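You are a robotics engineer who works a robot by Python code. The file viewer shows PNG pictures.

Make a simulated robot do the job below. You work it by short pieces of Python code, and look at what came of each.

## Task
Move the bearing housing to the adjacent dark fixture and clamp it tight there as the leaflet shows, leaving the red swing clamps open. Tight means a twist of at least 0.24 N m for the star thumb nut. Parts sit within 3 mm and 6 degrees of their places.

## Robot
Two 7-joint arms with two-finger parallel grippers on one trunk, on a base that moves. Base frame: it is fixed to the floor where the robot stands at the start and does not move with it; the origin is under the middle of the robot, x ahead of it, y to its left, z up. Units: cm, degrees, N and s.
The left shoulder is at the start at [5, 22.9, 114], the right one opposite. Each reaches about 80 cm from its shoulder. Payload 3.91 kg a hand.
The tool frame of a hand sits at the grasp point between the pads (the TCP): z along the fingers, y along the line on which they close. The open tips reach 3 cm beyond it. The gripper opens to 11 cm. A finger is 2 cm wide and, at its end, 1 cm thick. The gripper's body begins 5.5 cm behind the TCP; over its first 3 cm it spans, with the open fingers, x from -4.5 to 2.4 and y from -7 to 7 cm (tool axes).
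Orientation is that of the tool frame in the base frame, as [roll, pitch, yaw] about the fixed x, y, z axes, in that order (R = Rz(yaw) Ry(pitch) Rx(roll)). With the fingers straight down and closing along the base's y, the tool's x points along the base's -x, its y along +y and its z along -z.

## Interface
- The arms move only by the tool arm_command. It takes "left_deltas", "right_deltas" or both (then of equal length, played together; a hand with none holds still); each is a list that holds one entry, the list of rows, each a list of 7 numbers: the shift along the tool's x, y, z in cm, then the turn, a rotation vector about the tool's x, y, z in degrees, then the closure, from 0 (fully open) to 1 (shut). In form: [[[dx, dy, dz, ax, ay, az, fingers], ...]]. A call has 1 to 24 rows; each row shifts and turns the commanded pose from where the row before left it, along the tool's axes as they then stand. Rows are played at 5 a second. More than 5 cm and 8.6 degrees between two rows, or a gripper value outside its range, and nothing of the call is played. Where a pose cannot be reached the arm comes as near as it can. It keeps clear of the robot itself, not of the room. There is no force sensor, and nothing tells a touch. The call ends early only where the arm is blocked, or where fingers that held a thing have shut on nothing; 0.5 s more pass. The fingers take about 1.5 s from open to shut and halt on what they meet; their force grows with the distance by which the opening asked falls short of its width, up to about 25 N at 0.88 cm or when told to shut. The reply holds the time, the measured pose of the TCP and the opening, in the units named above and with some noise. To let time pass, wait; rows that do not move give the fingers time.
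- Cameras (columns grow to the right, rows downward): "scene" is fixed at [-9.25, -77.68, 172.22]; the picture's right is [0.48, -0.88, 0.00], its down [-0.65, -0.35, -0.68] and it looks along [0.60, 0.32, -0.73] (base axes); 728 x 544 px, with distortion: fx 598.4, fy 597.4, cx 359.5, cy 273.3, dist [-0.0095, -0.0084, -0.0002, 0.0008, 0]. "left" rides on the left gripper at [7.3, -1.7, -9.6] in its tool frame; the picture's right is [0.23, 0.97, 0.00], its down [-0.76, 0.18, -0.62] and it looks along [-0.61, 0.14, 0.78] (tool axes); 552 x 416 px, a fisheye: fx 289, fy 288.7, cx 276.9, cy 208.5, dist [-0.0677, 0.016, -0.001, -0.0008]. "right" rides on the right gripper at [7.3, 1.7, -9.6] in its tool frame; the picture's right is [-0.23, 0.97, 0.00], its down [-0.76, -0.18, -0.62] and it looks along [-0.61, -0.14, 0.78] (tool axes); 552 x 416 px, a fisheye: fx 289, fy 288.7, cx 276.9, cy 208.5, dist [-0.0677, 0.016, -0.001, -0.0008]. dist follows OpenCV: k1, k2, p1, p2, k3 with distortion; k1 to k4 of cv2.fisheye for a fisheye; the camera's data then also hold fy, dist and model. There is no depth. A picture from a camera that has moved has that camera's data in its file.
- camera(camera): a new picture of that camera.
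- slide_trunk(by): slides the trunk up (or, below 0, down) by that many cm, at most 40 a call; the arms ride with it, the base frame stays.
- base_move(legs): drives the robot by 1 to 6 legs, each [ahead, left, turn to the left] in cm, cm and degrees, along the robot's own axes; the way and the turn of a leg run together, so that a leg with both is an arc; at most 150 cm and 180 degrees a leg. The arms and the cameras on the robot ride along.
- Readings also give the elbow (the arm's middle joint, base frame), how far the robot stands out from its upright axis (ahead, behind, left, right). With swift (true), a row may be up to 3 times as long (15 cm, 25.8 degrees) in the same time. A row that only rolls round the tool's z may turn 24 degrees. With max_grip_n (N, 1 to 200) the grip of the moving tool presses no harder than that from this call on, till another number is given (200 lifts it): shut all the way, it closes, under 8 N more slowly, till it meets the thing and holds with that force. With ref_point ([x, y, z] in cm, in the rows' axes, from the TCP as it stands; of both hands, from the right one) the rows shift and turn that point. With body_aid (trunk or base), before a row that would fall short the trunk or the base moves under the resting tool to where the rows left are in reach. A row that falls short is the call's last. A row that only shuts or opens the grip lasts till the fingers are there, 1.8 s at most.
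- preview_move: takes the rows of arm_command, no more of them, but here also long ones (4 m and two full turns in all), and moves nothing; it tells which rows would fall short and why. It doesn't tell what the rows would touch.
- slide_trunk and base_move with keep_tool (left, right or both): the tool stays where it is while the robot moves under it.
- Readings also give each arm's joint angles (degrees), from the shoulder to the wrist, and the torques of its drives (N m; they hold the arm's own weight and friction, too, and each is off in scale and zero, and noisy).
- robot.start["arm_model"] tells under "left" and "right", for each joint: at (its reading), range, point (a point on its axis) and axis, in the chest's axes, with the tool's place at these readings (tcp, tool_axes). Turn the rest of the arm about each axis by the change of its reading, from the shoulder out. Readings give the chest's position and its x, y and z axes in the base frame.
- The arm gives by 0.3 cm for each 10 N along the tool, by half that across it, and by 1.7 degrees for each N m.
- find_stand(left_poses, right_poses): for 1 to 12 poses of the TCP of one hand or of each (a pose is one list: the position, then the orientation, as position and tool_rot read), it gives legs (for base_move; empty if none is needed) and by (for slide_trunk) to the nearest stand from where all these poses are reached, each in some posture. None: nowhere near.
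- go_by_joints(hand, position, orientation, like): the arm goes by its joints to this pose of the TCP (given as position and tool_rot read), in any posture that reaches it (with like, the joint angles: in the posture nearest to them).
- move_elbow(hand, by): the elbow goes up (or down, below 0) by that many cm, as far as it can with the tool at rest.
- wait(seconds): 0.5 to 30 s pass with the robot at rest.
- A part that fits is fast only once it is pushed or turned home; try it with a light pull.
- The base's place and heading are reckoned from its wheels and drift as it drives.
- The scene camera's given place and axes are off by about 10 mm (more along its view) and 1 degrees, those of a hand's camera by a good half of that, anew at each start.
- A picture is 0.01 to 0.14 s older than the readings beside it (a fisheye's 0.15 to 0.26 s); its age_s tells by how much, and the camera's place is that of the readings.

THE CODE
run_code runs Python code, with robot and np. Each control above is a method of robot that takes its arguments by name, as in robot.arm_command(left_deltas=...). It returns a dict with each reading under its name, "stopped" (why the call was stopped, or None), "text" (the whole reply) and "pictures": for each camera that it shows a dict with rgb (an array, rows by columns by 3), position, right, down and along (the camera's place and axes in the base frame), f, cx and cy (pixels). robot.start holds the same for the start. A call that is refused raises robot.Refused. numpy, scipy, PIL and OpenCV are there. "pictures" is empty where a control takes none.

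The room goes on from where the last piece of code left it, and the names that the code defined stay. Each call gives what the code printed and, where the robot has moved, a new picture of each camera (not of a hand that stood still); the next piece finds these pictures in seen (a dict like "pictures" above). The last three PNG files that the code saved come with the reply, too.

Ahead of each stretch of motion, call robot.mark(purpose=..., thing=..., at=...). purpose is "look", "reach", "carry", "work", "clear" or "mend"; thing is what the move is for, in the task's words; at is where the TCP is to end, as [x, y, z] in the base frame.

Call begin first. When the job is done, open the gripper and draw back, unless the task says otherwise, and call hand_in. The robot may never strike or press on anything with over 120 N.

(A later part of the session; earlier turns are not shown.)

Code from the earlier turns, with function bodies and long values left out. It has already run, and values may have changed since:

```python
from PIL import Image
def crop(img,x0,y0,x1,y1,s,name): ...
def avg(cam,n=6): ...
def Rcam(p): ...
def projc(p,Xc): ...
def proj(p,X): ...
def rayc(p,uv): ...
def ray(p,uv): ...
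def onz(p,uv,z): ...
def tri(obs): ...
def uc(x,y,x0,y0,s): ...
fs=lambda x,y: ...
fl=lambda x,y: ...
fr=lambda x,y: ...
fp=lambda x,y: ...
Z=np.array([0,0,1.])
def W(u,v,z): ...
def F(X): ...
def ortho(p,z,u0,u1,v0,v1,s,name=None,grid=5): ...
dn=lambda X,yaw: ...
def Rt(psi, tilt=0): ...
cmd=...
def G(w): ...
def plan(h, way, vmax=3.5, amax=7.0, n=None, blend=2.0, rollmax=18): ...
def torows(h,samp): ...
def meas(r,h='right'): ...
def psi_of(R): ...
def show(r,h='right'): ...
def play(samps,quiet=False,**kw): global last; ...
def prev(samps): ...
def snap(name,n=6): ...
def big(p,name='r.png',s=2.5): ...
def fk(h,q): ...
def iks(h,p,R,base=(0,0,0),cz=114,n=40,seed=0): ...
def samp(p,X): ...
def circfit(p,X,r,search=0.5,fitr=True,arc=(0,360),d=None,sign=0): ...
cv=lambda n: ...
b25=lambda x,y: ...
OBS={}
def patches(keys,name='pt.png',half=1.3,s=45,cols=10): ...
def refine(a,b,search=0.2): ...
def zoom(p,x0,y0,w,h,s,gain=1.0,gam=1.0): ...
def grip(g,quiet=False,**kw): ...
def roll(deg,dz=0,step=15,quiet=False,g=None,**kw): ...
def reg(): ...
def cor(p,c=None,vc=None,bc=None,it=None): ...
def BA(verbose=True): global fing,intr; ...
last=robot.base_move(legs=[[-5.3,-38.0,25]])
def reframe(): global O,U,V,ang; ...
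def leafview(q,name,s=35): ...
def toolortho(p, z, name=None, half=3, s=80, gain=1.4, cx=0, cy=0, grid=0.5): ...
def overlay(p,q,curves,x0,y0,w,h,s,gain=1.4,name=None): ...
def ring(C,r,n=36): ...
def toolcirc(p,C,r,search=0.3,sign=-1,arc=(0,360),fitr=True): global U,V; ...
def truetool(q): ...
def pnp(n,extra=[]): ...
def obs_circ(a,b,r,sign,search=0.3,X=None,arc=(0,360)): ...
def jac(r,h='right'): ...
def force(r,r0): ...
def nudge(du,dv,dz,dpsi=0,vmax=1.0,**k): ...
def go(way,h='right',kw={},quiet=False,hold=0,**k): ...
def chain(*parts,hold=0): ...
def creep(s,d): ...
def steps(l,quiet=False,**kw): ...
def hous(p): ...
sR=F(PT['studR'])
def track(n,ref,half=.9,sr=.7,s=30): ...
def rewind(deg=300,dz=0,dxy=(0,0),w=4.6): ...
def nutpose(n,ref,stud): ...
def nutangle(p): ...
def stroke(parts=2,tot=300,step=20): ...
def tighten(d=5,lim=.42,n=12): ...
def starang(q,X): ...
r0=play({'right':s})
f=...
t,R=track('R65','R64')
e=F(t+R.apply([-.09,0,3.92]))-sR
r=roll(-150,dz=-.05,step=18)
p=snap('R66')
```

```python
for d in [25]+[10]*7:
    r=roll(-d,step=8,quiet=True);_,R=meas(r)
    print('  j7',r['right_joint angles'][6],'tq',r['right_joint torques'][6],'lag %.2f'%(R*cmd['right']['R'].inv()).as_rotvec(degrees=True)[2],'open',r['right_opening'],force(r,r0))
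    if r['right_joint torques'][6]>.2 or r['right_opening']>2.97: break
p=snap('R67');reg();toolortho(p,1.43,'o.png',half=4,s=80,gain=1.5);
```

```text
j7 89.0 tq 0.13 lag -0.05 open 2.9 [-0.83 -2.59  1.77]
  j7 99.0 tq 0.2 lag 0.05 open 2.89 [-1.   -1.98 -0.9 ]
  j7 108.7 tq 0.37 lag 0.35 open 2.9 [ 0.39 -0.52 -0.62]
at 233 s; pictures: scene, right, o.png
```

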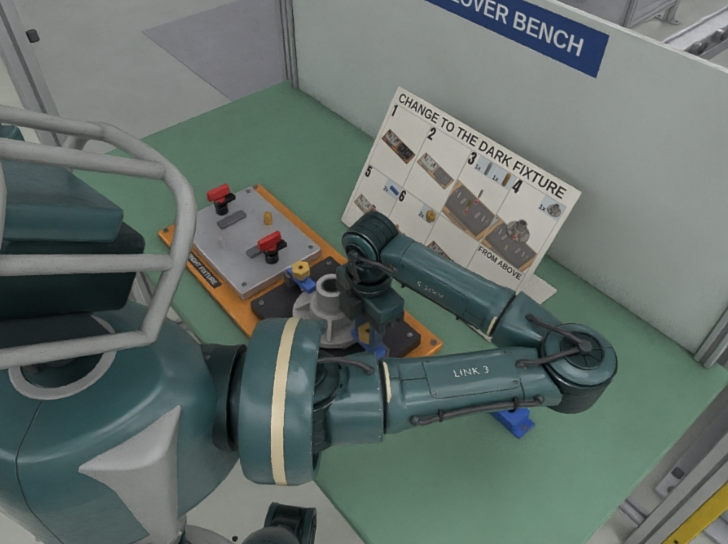

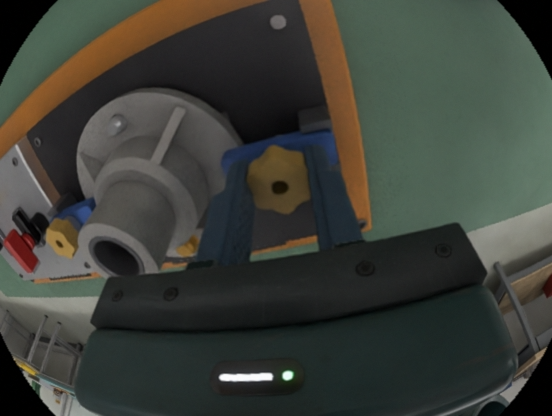

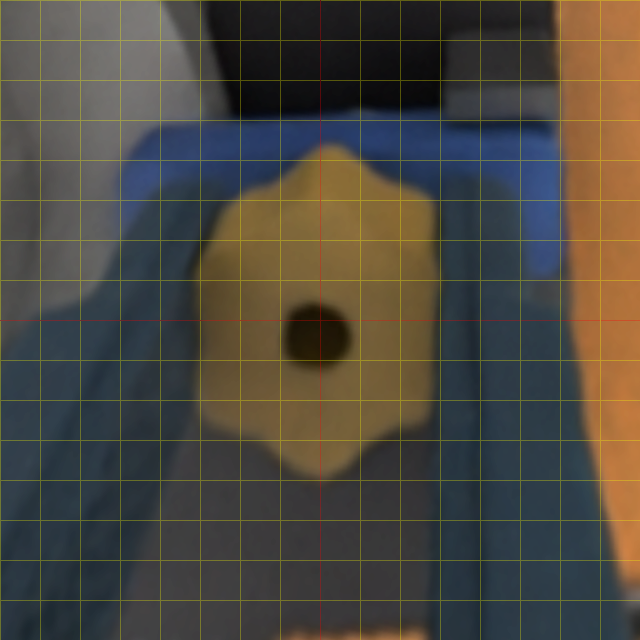

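```python
grip(1,max_grip_n=200,quiet=True)
tighten(d=4,lim=.55,n=6)
p=snap('R68');reg();toolortho(p,1.43,'o.png',half=4,s=80,gain=1.5);
```

```text
j7 112.6 tq 0.46 lag 0.45 open 2.84 force [-1.31 -1.85 -0.65] slip -2.1 [-0.2  -0.05]
  j7 116.7 tq 0.51 lag 0.55 open 2.84 force [-1.64 -1.06  0.24] slip -2.5 [-0.19 -0.05]
  j7 120.4 tq 0.51 lag 0.75 open 2.84 force [-1.94 -1.43 -1.5 ] slip -2.4 [-0.19 -0.05]
  j7 124.6 tq 0.73 lag 0.65 open 2.84 force [-1.58  3.15 -1.51] slip -2.6 [-0.19 -0.05]
at 236 s; pictures: scene, right, o.png
```

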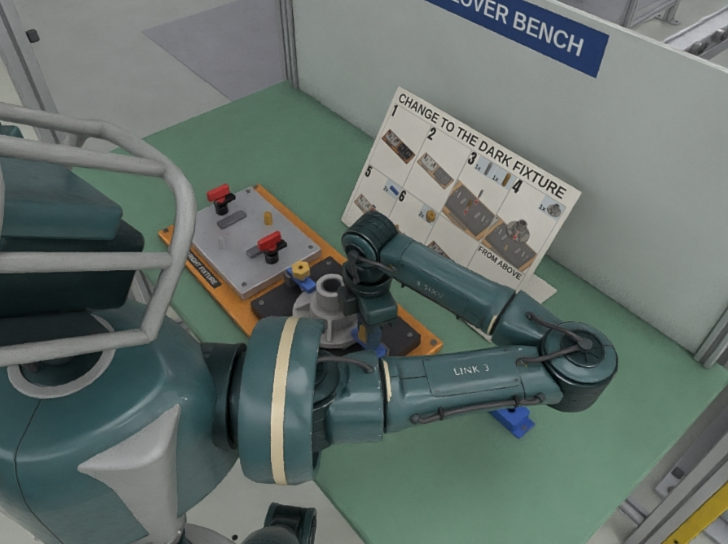

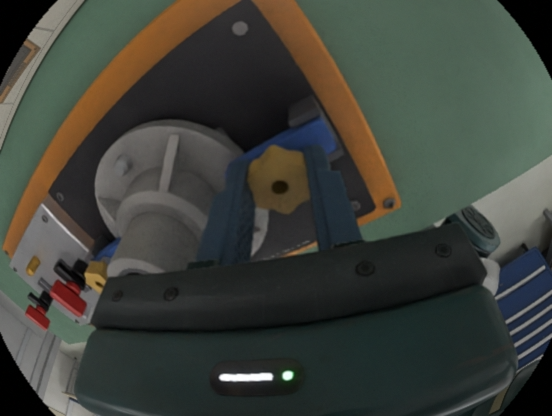

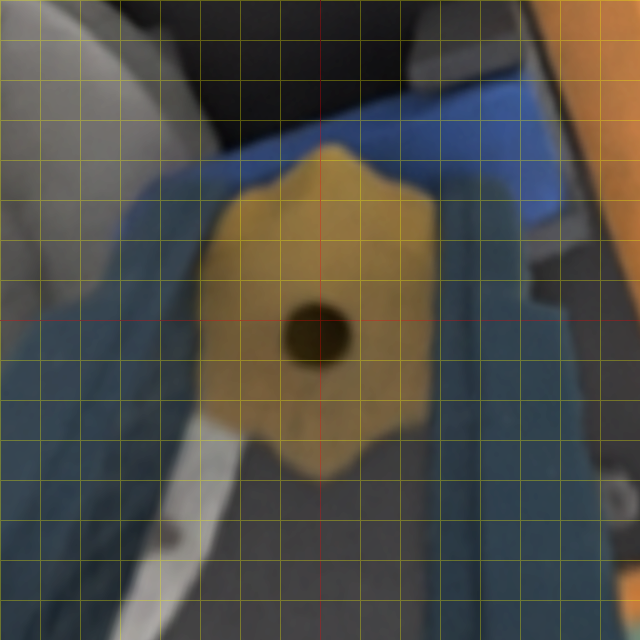

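```python
T=W(3,-10,111);robot.mark(purpose='clear',thing='second star thumb nut',at=list(T))
c=cmd['right'];play({'right':[(c['p'],c['R'],G(5))]*3},quiet=True)
c=cmd['right']['p'];s=chain(([(c+6*Z,None,G(6)),(T,Rt(-175),0.)],dict(blend=1.5)),hold=2);prev({'right':s});play({'right':s})
p=snap('R69',10);reg();big(p)
S5=avg('scene',10);crop(S5['rgb'],150,170,450,400,4,'s.png')
q=cv('R69');Image.fromarray(np.clip(np.vstack([ortho(q,93.1,-8,8,-15,15,45,grid=1),ortho(cv('R67'),93.1,-5,5,-15,15,45,grid=1)])*1.4,0,255).astype(np.uint8)).save('o.png')
```

```text
every row is in reach
t 239.5 stop None | F [  3.15  -9.95 110.68] psi -175.3 | err [ 0.15  0.05 -0.32] [ 0.19 -0.06 -0.25] open 10.96
   q [99.7, 76.8, -66.4, 125.9, -67.3, 114.6, 96.4] tq [8.47, -0.77, 5.33, -1.71, -0.12, -0.04, 0.1] elbow [37.21, -79.15, 116.25] chest [2.81, -36.95, 114.05]
at 240 s; pictures: scene, right, r.png, s.png, o.png
```

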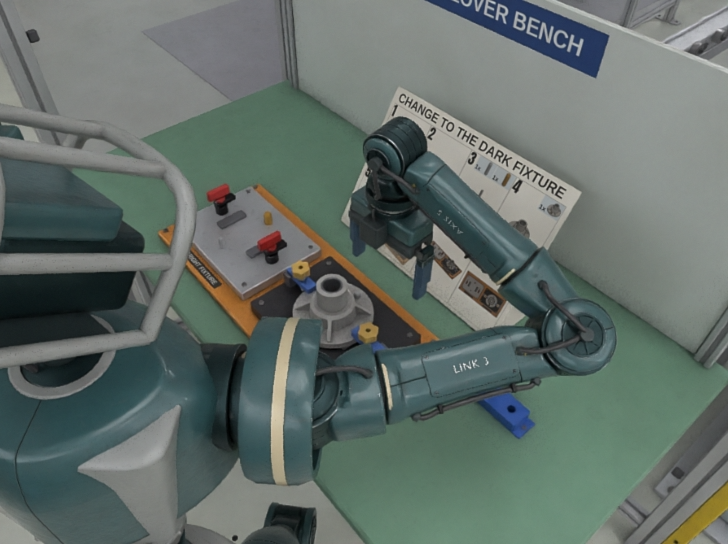

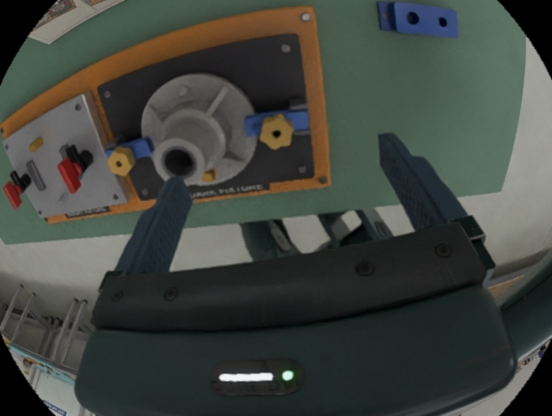

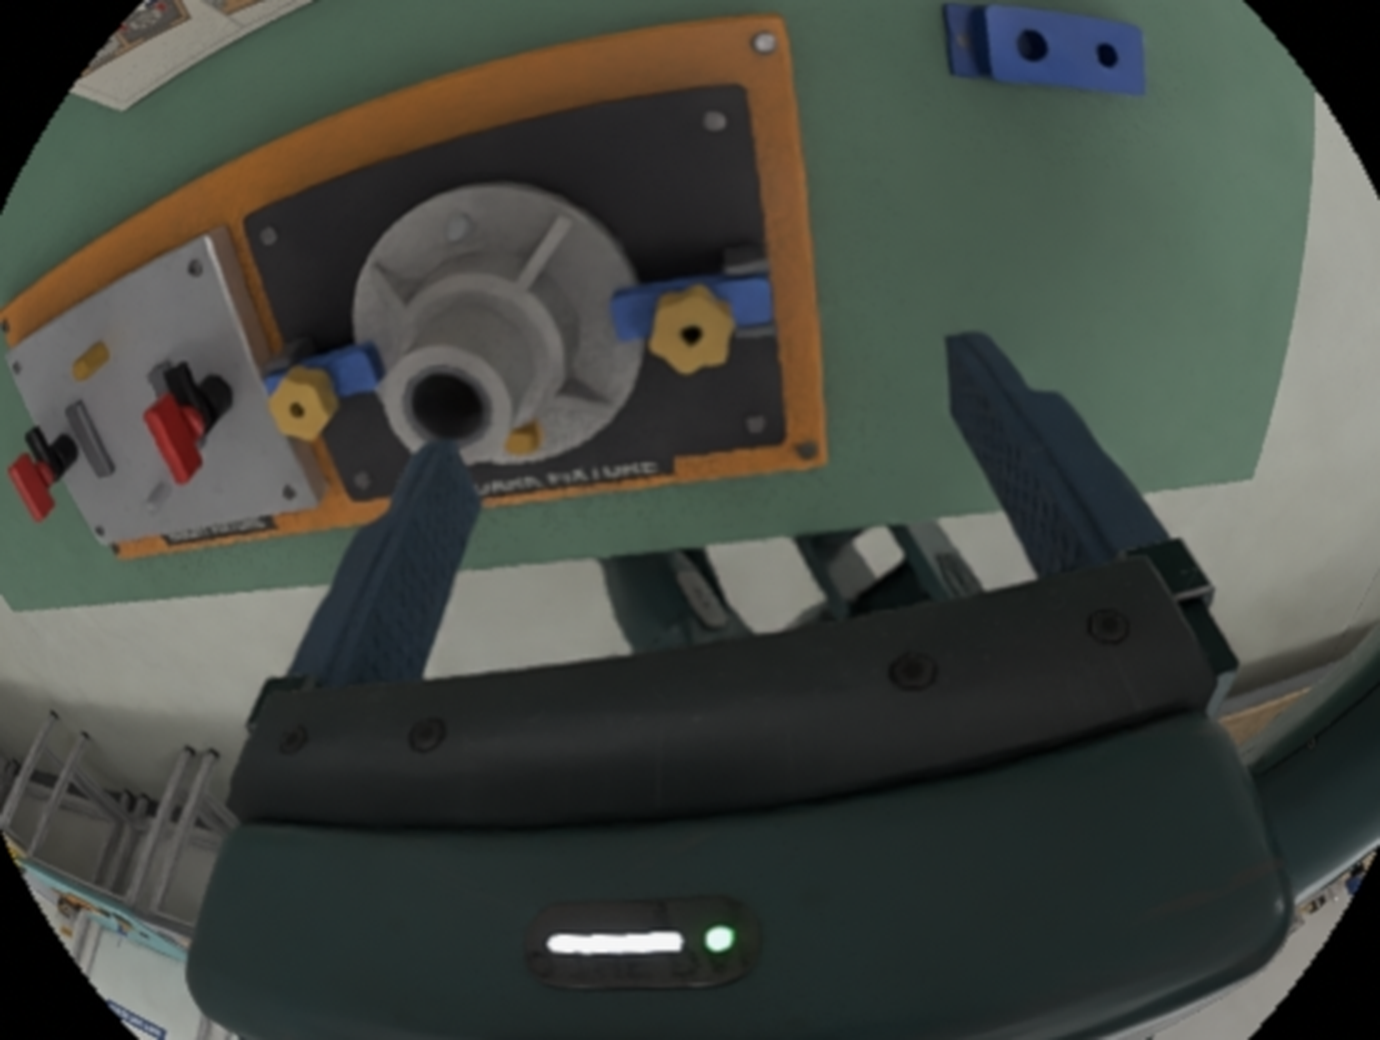

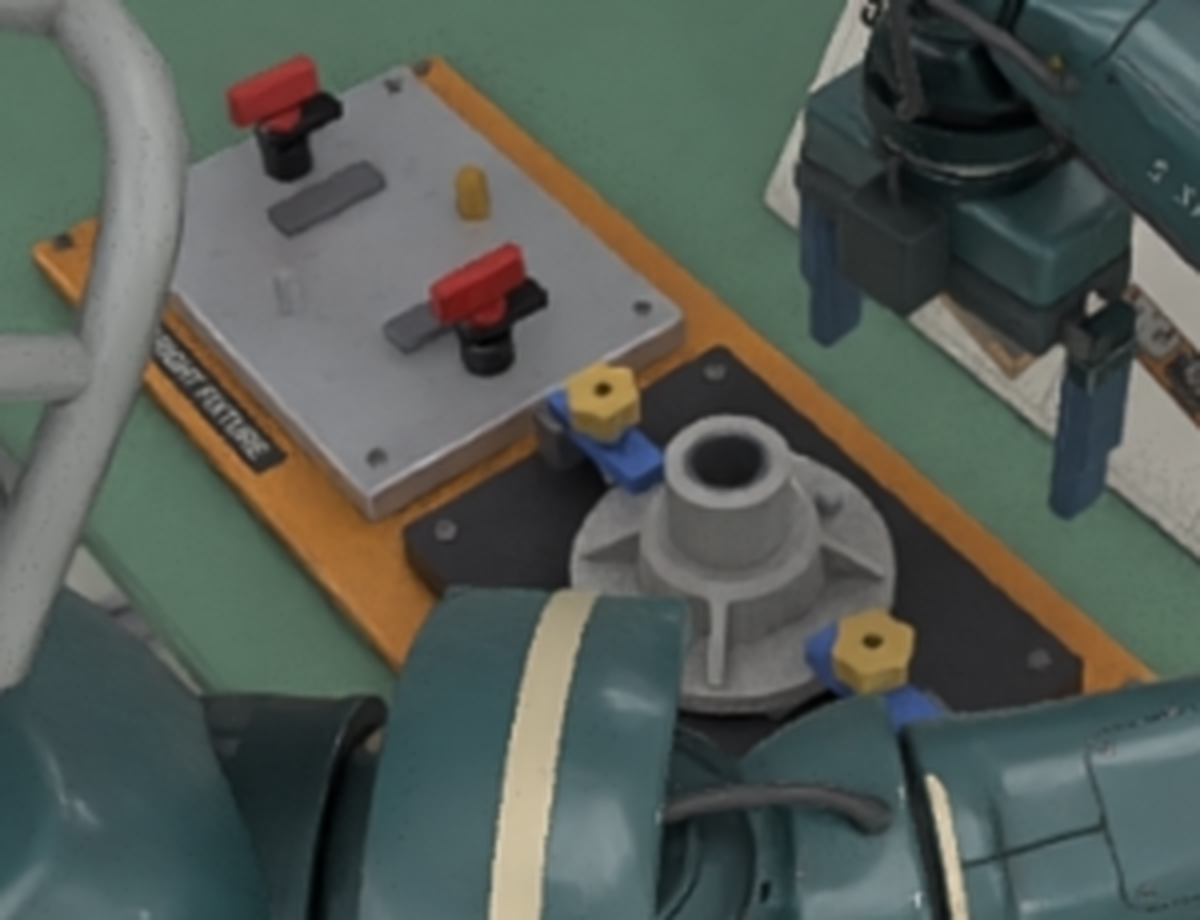

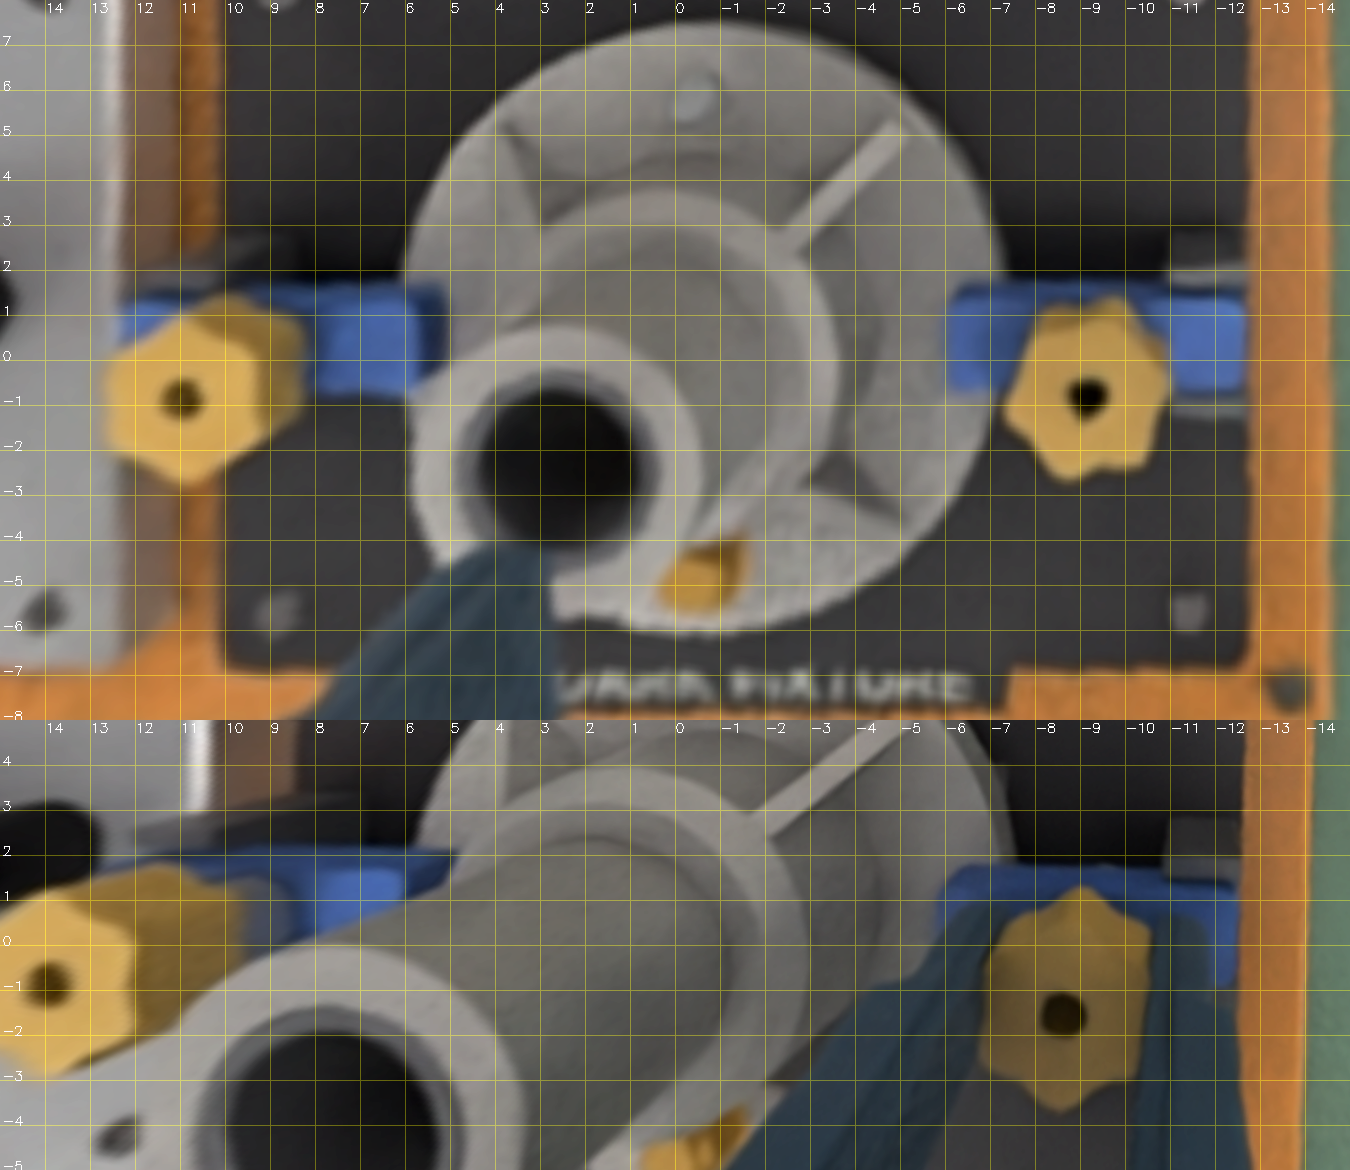

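Request:
hand_in()

```text
Handed in.
```

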